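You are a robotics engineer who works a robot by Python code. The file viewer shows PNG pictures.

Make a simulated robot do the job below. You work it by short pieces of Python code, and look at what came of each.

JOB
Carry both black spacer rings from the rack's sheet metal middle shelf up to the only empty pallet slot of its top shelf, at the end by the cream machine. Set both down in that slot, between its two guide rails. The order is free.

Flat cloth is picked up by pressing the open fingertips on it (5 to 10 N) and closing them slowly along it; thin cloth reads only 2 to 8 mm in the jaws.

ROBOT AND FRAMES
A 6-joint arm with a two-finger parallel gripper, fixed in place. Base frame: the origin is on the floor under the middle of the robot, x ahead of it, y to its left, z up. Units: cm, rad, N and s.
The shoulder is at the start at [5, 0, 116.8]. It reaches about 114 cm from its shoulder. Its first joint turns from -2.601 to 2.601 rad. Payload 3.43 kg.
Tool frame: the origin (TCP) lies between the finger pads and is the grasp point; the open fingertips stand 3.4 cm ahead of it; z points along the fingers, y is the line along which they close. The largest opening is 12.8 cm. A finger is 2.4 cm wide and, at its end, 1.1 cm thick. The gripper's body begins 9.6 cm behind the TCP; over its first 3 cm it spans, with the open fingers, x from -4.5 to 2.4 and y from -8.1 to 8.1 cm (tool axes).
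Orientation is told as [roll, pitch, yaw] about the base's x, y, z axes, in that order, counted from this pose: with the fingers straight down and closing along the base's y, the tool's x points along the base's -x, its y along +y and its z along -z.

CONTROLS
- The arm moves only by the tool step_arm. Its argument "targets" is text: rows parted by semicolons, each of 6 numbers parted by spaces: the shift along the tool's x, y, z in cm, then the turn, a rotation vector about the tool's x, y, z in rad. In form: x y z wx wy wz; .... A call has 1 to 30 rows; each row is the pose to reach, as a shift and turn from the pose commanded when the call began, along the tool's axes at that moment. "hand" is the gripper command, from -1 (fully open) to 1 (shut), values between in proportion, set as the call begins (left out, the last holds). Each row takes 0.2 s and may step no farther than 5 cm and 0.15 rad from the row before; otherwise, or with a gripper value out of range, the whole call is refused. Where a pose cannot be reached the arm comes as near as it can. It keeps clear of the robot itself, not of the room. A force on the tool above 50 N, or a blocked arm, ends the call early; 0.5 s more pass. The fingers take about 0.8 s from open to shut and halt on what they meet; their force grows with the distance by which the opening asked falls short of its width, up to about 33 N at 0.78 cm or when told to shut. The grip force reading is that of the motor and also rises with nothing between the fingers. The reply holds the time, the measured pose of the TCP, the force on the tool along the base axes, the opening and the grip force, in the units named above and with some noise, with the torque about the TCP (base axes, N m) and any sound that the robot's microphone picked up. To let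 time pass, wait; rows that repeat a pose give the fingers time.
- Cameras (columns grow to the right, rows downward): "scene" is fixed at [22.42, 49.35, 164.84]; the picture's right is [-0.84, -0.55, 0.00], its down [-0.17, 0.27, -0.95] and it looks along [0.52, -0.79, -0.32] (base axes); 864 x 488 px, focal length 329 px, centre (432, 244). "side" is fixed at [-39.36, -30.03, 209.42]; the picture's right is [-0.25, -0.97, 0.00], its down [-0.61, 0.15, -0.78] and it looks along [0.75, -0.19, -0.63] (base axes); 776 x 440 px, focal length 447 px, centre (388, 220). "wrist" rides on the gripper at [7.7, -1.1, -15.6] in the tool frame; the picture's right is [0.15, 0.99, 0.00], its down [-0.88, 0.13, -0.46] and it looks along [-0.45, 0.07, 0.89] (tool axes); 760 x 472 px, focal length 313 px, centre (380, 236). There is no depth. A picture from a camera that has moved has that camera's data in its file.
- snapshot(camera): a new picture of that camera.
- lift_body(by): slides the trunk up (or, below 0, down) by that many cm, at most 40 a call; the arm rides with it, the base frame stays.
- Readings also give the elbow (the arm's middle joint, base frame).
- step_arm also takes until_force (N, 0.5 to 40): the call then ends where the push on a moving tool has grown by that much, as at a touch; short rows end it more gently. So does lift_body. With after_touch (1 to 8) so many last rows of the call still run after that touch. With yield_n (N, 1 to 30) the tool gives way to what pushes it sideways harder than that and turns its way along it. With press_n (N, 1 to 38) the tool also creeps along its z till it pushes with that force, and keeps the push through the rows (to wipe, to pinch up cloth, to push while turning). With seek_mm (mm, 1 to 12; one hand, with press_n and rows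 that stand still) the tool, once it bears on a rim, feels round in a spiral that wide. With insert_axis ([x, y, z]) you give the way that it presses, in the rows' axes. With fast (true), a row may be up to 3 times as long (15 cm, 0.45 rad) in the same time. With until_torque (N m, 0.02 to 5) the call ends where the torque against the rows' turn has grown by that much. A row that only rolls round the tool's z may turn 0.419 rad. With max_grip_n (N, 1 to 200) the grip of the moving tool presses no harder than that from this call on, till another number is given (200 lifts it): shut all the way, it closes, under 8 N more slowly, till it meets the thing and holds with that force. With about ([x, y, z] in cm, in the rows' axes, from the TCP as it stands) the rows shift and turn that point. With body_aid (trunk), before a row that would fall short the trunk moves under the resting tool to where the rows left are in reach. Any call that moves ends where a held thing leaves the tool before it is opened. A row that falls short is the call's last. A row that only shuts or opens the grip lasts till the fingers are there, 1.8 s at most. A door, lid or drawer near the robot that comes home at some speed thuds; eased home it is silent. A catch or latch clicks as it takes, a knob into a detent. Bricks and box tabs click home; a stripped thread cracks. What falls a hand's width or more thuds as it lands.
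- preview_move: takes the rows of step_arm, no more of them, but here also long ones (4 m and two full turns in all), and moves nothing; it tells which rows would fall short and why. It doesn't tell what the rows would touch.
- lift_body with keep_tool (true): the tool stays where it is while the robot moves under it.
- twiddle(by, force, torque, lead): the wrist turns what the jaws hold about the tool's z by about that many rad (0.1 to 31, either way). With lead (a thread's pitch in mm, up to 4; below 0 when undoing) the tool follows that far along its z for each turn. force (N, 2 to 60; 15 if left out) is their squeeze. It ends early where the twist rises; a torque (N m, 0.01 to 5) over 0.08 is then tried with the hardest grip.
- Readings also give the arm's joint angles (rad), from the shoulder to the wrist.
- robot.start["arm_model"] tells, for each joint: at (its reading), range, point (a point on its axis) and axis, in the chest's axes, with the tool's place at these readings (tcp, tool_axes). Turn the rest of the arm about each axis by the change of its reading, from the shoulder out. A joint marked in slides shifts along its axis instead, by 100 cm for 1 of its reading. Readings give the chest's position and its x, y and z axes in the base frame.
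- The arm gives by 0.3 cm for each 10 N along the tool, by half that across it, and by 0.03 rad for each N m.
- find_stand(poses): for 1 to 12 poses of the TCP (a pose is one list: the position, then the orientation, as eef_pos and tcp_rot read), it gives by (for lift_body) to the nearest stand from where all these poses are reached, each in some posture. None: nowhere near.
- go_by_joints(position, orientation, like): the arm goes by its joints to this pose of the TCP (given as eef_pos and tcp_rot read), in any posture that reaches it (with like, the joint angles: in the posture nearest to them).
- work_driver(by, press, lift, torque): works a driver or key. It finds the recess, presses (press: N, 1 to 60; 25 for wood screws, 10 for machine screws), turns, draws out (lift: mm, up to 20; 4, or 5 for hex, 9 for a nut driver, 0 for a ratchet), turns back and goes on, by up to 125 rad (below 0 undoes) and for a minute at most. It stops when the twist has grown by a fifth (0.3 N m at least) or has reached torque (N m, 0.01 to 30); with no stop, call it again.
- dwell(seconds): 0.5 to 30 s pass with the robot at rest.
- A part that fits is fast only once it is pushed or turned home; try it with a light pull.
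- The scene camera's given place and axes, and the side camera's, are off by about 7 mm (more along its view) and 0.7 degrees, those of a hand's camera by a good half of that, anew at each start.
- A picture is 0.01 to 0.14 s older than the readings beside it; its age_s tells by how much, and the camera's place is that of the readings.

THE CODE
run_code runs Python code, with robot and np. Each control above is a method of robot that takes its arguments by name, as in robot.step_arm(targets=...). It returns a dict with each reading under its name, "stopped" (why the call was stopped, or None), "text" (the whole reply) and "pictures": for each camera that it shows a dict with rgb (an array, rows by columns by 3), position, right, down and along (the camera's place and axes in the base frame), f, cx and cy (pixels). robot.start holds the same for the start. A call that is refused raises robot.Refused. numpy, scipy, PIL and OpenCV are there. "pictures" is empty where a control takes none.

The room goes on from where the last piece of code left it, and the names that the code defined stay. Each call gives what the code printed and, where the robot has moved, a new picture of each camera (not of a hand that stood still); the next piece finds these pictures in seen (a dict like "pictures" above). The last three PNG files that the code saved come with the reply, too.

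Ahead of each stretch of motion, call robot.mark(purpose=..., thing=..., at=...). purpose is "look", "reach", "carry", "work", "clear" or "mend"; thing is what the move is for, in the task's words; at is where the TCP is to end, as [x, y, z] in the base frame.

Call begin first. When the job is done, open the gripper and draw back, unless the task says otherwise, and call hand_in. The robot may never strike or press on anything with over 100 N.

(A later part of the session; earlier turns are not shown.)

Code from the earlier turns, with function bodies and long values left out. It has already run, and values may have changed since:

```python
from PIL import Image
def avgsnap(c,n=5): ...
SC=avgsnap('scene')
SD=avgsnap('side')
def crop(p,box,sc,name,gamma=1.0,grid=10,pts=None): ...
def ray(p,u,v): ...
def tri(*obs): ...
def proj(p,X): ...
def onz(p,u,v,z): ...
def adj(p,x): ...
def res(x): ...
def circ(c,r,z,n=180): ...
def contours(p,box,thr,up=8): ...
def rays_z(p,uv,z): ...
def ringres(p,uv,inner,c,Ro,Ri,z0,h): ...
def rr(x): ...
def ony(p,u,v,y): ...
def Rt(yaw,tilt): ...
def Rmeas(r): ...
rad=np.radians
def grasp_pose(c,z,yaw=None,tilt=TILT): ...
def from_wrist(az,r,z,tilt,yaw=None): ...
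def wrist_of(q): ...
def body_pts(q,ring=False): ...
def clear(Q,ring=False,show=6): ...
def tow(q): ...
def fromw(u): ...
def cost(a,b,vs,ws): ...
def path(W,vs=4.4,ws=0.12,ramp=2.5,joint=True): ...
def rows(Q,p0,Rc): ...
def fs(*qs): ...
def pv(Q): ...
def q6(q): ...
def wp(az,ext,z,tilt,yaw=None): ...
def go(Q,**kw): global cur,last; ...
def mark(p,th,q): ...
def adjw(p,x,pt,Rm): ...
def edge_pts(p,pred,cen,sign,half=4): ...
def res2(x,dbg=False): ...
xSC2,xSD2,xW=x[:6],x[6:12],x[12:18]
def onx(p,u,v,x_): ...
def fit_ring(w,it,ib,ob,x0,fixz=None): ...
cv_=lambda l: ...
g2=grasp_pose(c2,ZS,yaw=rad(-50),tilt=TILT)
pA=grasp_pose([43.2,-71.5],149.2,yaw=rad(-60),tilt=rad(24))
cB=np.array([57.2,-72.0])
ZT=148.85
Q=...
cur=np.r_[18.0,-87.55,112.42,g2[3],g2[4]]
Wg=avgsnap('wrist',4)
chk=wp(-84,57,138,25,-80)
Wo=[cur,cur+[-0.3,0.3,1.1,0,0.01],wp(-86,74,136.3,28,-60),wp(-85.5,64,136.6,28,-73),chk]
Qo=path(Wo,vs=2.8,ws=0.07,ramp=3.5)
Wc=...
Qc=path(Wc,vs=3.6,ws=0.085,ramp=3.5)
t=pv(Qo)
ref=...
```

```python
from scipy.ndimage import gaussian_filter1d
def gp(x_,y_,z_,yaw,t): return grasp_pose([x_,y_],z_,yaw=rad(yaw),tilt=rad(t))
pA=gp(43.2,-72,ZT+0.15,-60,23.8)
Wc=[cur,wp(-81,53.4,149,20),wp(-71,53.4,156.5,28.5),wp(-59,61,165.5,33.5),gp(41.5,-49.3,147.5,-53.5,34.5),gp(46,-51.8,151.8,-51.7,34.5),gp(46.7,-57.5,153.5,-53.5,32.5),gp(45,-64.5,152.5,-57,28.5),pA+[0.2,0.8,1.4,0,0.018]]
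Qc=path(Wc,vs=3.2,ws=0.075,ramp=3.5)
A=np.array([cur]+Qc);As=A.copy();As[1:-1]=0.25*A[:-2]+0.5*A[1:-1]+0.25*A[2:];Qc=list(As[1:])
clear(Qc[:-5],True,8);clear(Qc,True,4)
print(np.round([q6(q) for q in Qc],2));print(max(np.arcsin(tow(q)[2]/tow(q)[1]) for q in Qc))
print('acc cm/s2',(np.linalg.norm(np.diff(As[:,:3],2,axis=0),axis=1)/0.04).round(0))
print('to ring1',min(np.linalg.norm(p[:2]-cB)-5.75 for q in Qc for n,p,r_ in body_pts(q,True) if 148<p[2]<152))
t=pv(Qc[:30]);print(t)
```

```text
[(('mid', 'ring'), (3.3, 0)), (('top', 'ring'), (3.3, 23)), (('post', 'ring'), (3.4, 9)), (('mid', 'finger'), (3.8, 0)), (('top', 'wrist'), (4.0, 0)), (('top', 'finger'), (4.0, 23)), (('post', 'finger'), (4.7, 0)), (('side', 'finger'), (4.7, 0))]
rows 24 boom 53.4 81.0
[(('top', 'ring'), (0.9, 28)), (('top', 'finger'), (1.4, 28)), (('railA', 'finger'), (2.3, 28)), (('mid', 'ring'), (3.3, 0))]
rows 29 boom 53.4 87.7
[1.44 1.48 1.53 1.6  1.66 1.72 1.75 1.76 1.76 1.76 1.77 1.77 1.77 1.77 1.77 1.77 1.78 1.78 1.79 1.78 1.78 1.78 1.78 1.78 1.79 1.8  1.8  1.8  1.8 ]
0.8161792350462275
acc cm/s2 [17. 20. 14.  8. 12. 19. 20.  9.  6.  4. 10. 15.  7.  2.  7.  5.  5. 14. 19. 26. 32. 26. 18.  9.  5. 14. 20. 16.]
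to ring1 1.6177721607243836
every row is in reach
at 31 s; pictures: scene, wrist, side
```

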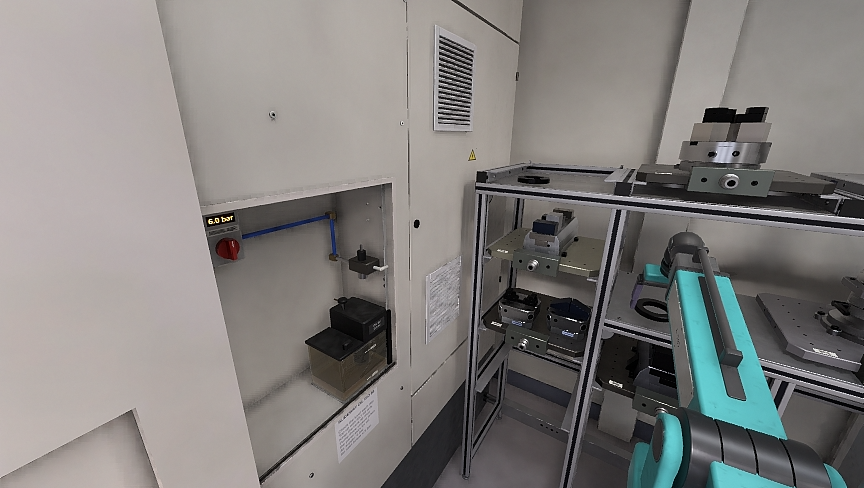

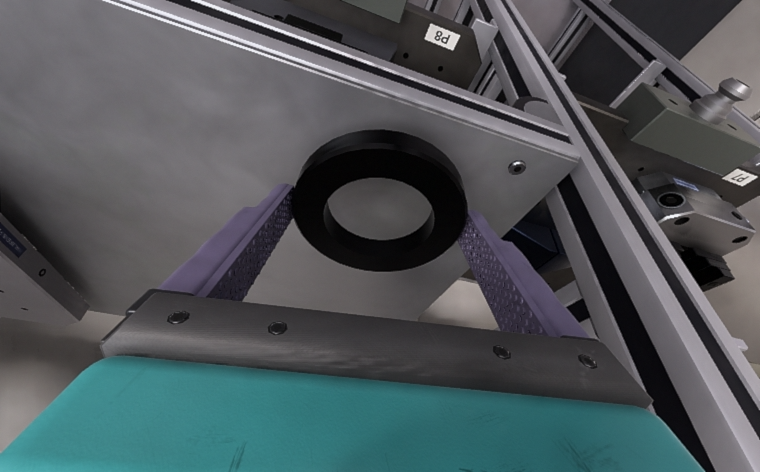

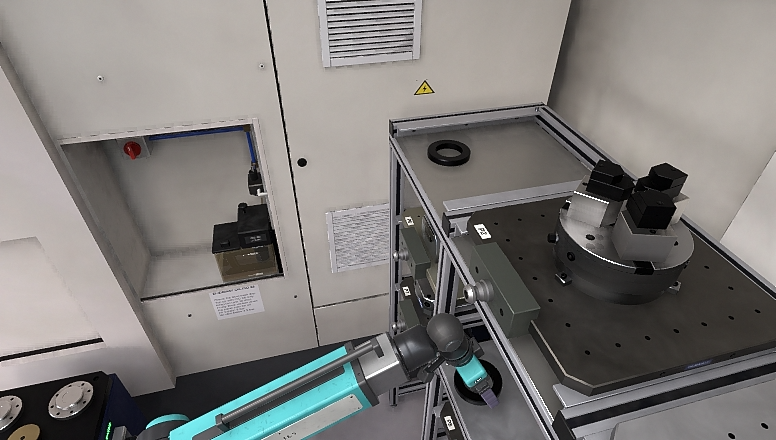

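```python
mark('carry','far black spacer ring',pA)
r=go(Qc)
Wk=avgsnap('wrist',3)
crop(Wk,(250,110,520,290),5,'a.png',0.5,grid=20,pts=ref)
```

```text
time_s: 38.2
eef_pos: [42.8, -70.39, 154.11]
tcp_rot: [0.004, -0.432, -1.046]
force: [-0.1, 0.8, -7.9]
moment: [0.09, 0.04, -0.03]
finger_gap: 11.49
gripper_force: 32.7
joint angles: [1.086, 2.231, 0.0, 0.36, 0.023, -1.798, -0.031]
elbow: [33.62, -54.45, 170.31]
joints allow a turn about the tool's z of: [2.967, -2.967]
trunk travel left (down, up): [-70.1, 0.9]
chest position: [-0.0, -0.05, 122.68]
chest axes: [[1.0, 0.0, -0.0002], [0.0, 1.0, 0.0004], [0.0002, -0.0004, 1.0]]
aim [ 42.861 -70.266 153.934  -1.047   0.433] stopped: None
at 38 s; pictures: scene, wrist, side, a.png
```

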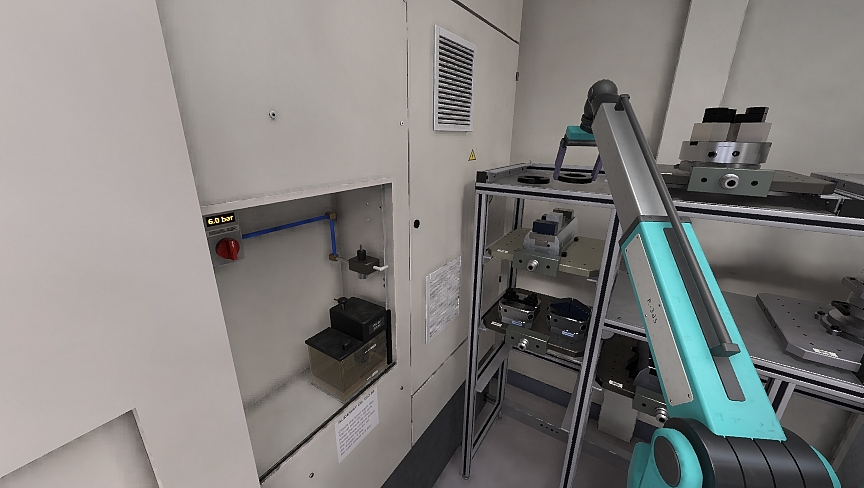

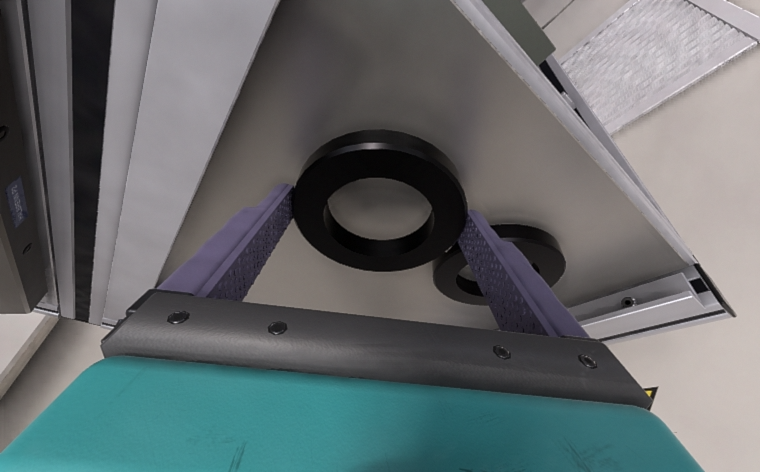

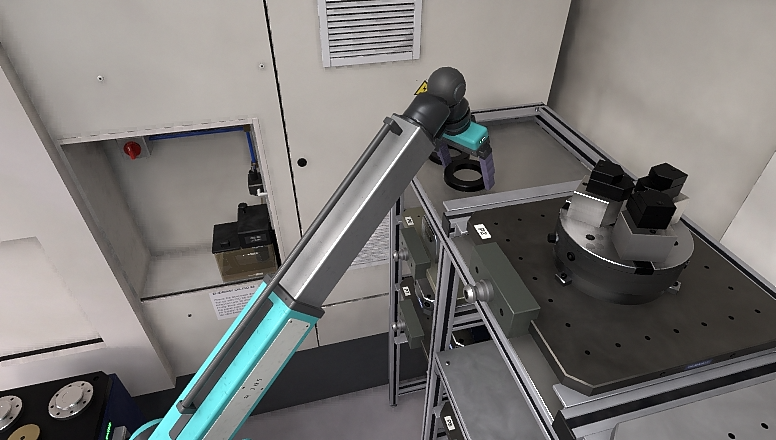

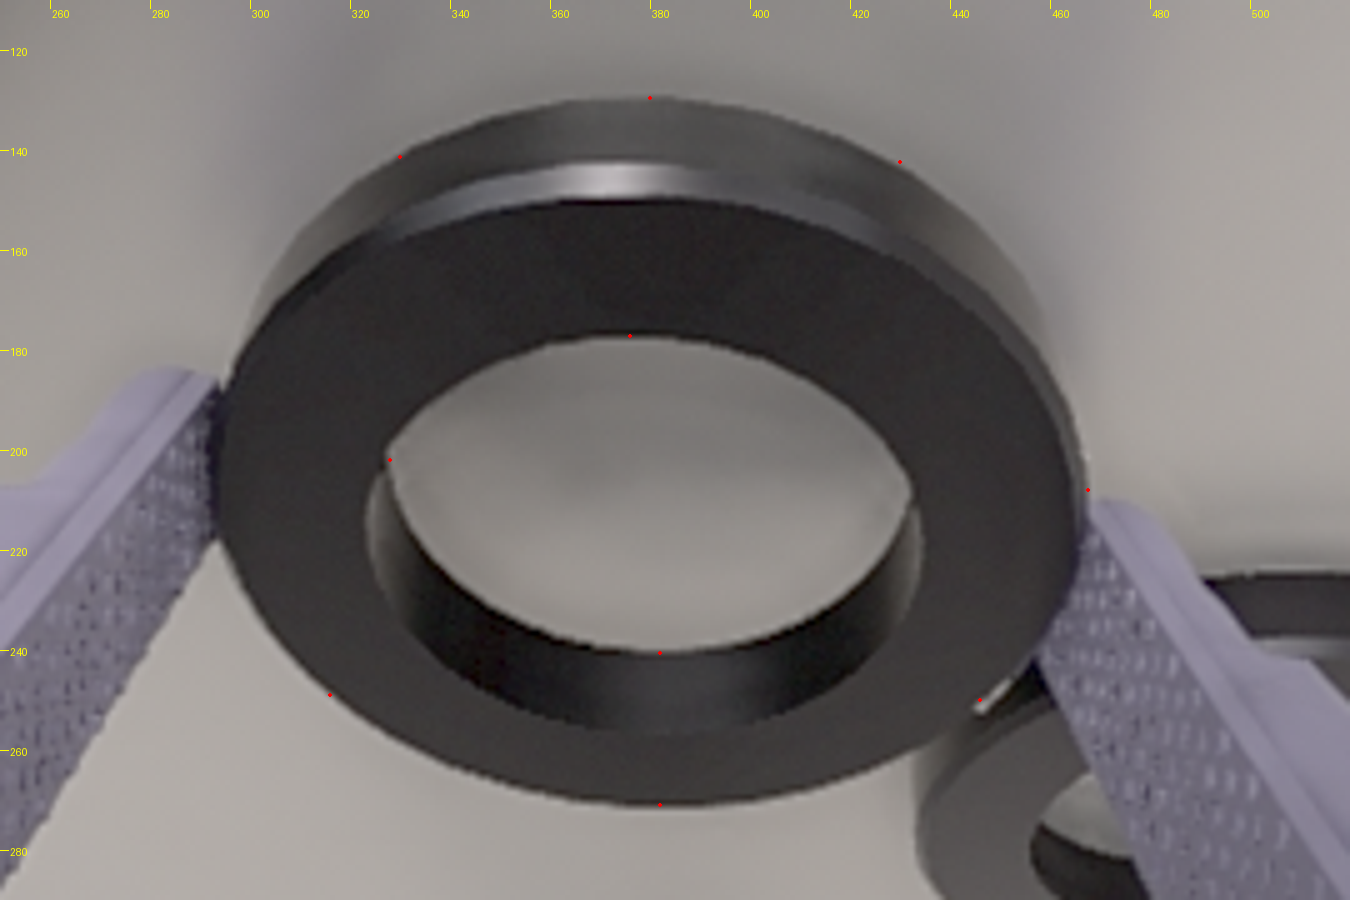

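```python
pA=gp(43.2,-72,ZT+0.15,-60,23.3)
Q=path([cur,pA+[0,0,0.3,0,0]],vs=0.5,ws=0.02,ramp=1,joint=False)+[pA+[0,0,z,0,0] for z in np.arange(0.15,-1.0,-0.13)]
t=pv(Q);print(t)
if t.startswith('every'): r=go(Q,until_force=8)
```

```text
every row is in reach
time_s: 41.1
eef_pos: [42.56, -71.07, 152.45]
tcp_rot: [0.004, -0.402, -1.049]
force: [0.6, -0.1, -7.3]
moment: [0.03, 0.12, 0.01]
finger_gap: 11.45
gripper_force: 33.6
joint angles: [1.089, 2.21, 0.0, 0.36, 0.019, -1.805, -0.033]
elbow: [34.11, -55.46, 169.09]
joints allow a turn about the tool's z of: [2.967, -2.967]
trunk travel left (down, up): [-70.1, 0.9]
chest position: [-0.01, -0.06, 122.67]
chest axes: [[1.0, 0.0, -0.0001], [0.0, 1.0, 0.0005], [0.0001, -0.0005, 1.0]]
stopped in row 12: the force on the tool changed by as much as was asked; the commanded pose now lies on the row's line, as far along as the tool got
aim [ 42.676 -71.093 151.654  -1.047   0.407] stopped: stopped in row 12: the force on the tool changed by as much as was asked; the commanded pose now lies on the row's line, as far along as the tool got
at 41 s; pictures: scene, wrist, side
```

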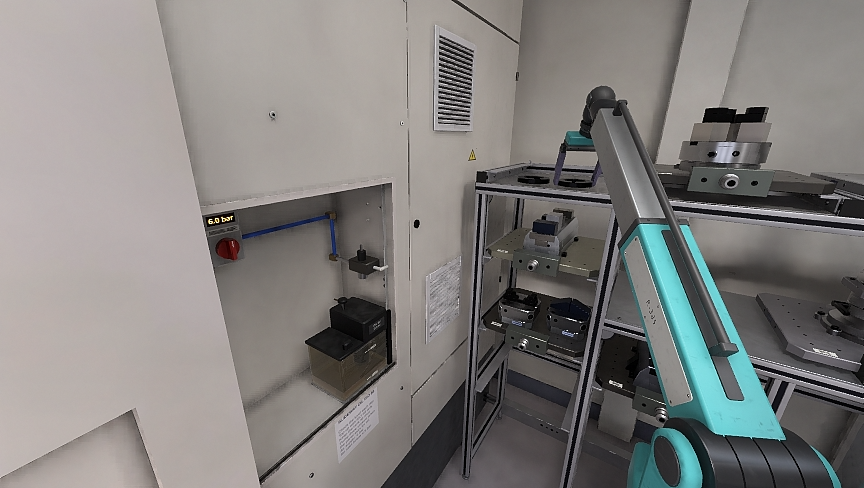

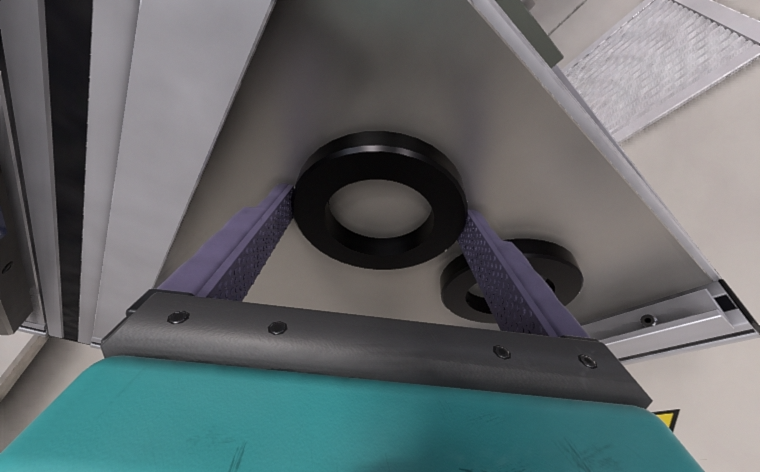

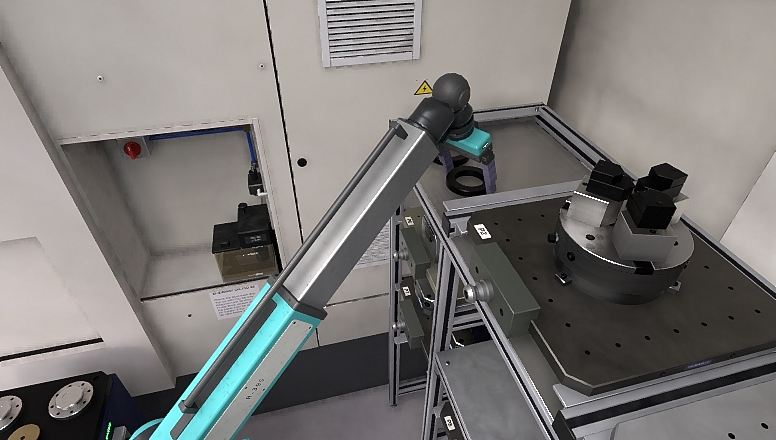

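```python
cur=np.r_[42.63,-71.08,152.45,pA[3],pA[4]]
end=gp(42,-55,153.8,-56,37)
end=gp(44,-56.5,154,-55.5,36)
Wd=[cur-[0,0,0.08,0,0],cur+[-0.1,0.2,2.3,0,0.035],gp(43,-66,153.3,-58.5,29.5),end]
Qd=path(Wd,vs=2.5,ws=0.07,ramp=3,joint=False);clear(Qd[1:],False,5);print(np.round([q6(q) for q in Qd],2),max(np.arcsin(tow(q)[2]/tow(q)[1]) for q in Qd));print(np.array(Qd).round(2))
t=pv(Qd);print(t)
mark('clear','far black spacer ring',end)
r=go([cur-[0,0,0.08,0,0]],hand=-1)
if t.startswith('every') and r['finger_gap']>12.5 and not r['stopped']:
    r=go(Qd)
```

```text
[(('top', 'finger'), (2.0, 0)), (('railA', 'finger'), (2.2, 0)), (('P2', 'body'), (7.7, 0)), (('P2', 'boom'), (7.7, 0)), (('P2', 'finger'), (7.9, 0))]
rows 9 boom 75.6 88.4
[1.8  1.8  1.79 1.79 1.78 1.77 1.76 1.76 1.75 1.75] 0.8067903580830657
[[ 42.61 -71.07 153.03  -1.05   0.42]
 [ 42.55 -70.93 154.51  -1.05   0.44]
 [ 42.4  -69.22 155.85  -1.04   0.47]
 [ 42.29 -66.82 156.43  -1.03   0.49]
 [ 42.26 -64.37 156.75  -1.02   0.52]
 [ 42.32 -61.9  156.96  -1.01   0.55]
 [ 42.48 -59.44 157.11  -0.99   0.58]
 [ 42.71 -57.14 157.2   -0.98   0.6 ]
 [ 42.89 -55.67 157.22  -0.97   0.62]
 [ 42.98 -55.02 157.23  -0.97   0.63]]
every row is in reach
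time_s: 41.9
eef_pos: [42.54, -71.07, 152.44]
tcp_rot: [0.002, -0.406, -1.047]
force: [0.5, 0.8, 1.7]
moment: [-0.05, 0.07, 0.02]
finger_gap: 12.8
gripper_force: 0.2
joint angles: [1.089, 2.208, 0.0, 0.36, 0.019, -1.803, -0.033]
elbow: [34.16, -55.78, 168.94]
joints allow a turn about the tool's z of: [2.967, -2.967]
trunk travel left (down, up): [-70.1, 0.9]
chest position: [-0.0, -0.0, 122.61]
chest axes: [[1.0, 0.0, 0.0001], [0.0, 1.0, -0.0001], [-0.0001, 0.0001, 1.0]]
aim [ 42.63  -71.08  152.37   -1.047   0.407] stopped: None
time_s: 44.9
eef_pos: [43.11, -55.07, 157.15]
tcp_rot: [0.001, -0.627, -0.966]
force: [0.2, 1.1, -0.3]
moment: [-0.02, 0.0, 0.05]
finger_gap: 12.8
gripper_force: 0.1
joint angles: [0.965, 2.374, 0.0, 0.237, 0.0, -1.747, 0.0]
elbow: [30.9, -37.8, 169.71]
joints allow a turn about the tool's z of: [2.967, -2.967]
trunk travel left (down, up): [-70.1, 0.9]
chest position: [-0.0, -0.01, 122.6]
chest axes: [[1.0, 0.0, 0.0001], [0.0, 1.0, 0.0], [-0.0001, 0.0, 1.0]]
aim [ 42.98  -55.016 157.227  -0.969   0.628] stopped: None
at 45 s; pictures: scene, wrist, side
```

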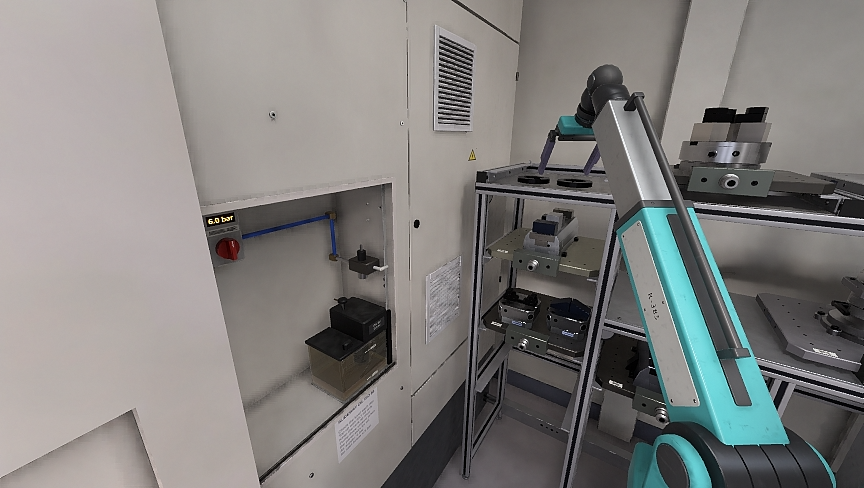

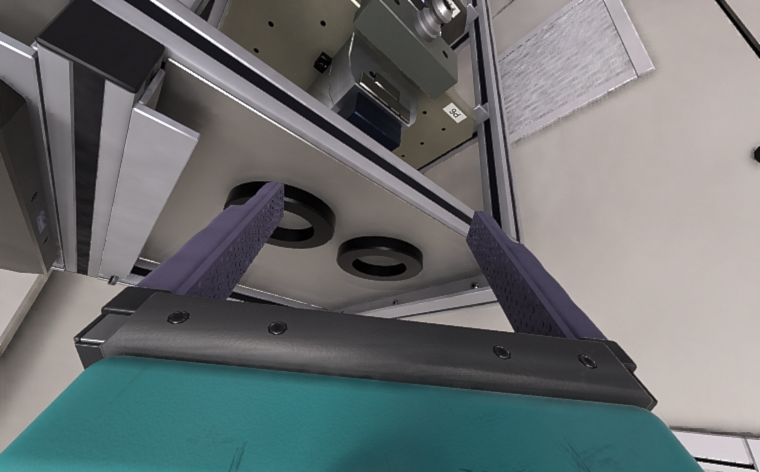

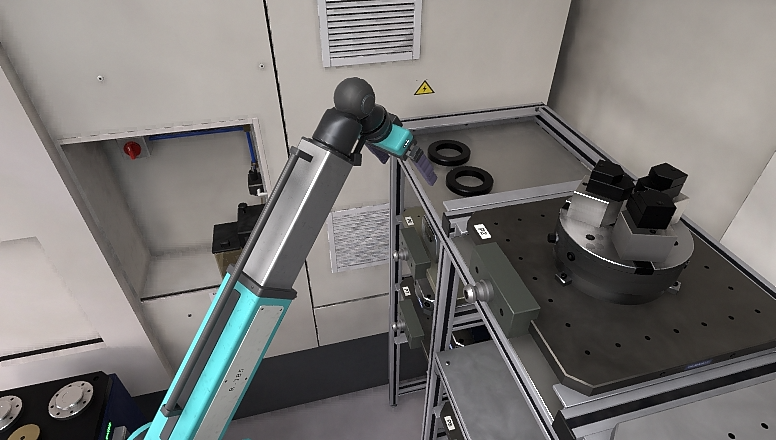

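```python
SDf=adj(avgsnap('side',3),xSD2);SCf=adj(avgsnap('scene',3),xSC2)
print(tri((SDf,449,151.3),(SCf,534,178.5)),tri((SDf,469.7,179.5),(SCf,574.7,181.3)))
crop(SDf,(380,90,600,240),6,'a.png',0.7,grid=20)
d1=np.abs(SDf['rgb']-SD['rgb']).mean(2);d2=np.abs(SCf['rgb']-SC['rgb']).mean(2)
Image.fromarray(np.clip(np.vstack([np.pad(d1,((0,0),(0,88))),d2])*4,0,255).astype('uint8')).save('b.png')
```

```text
(array([ 57.04, -71.83, 150.2 ]), [0.05, 0.05]) (array([ 43.08, -71.86, 150.29]), [0.01, 0.01])
at 45 s; pictures: a.png, b.png
```

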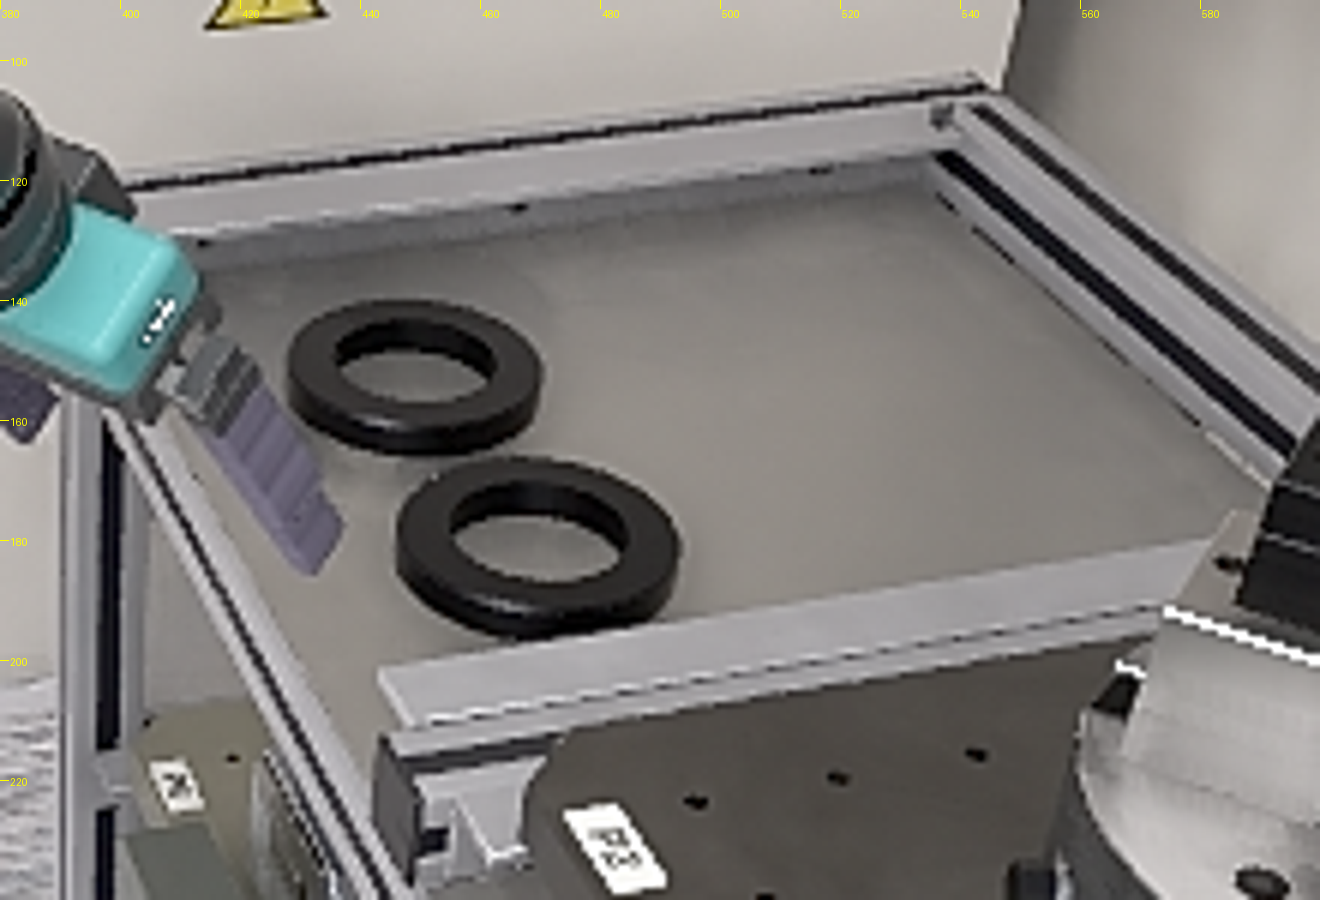

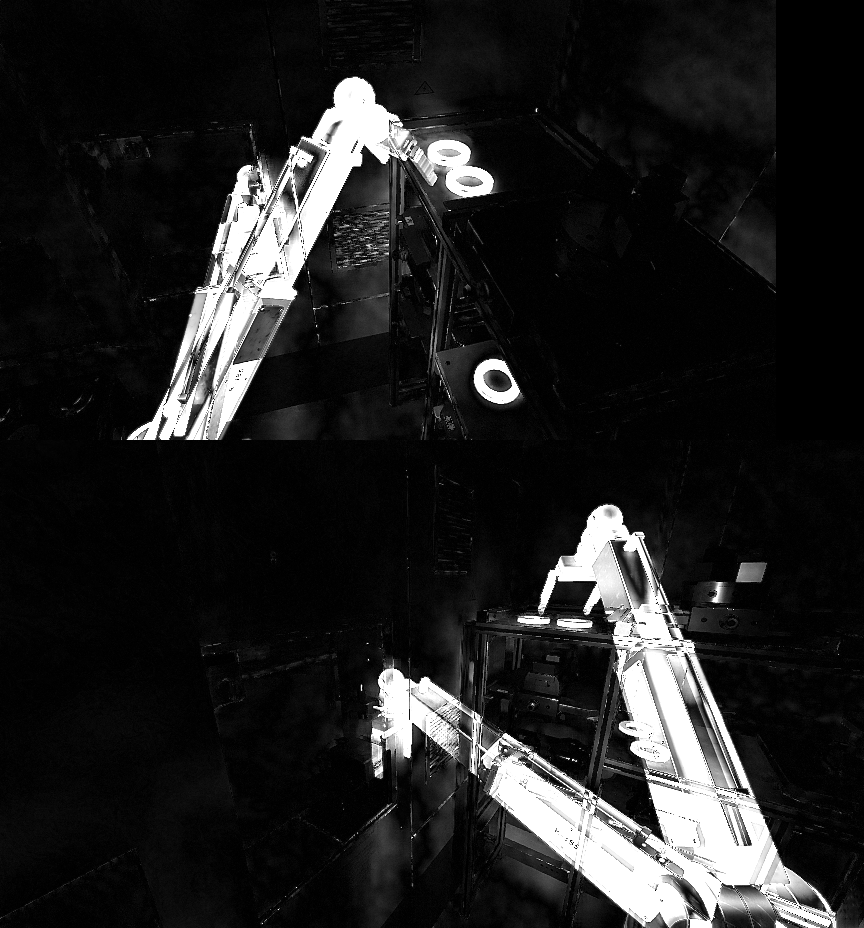

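Request:
hand_in()

```text
Handed in.
```

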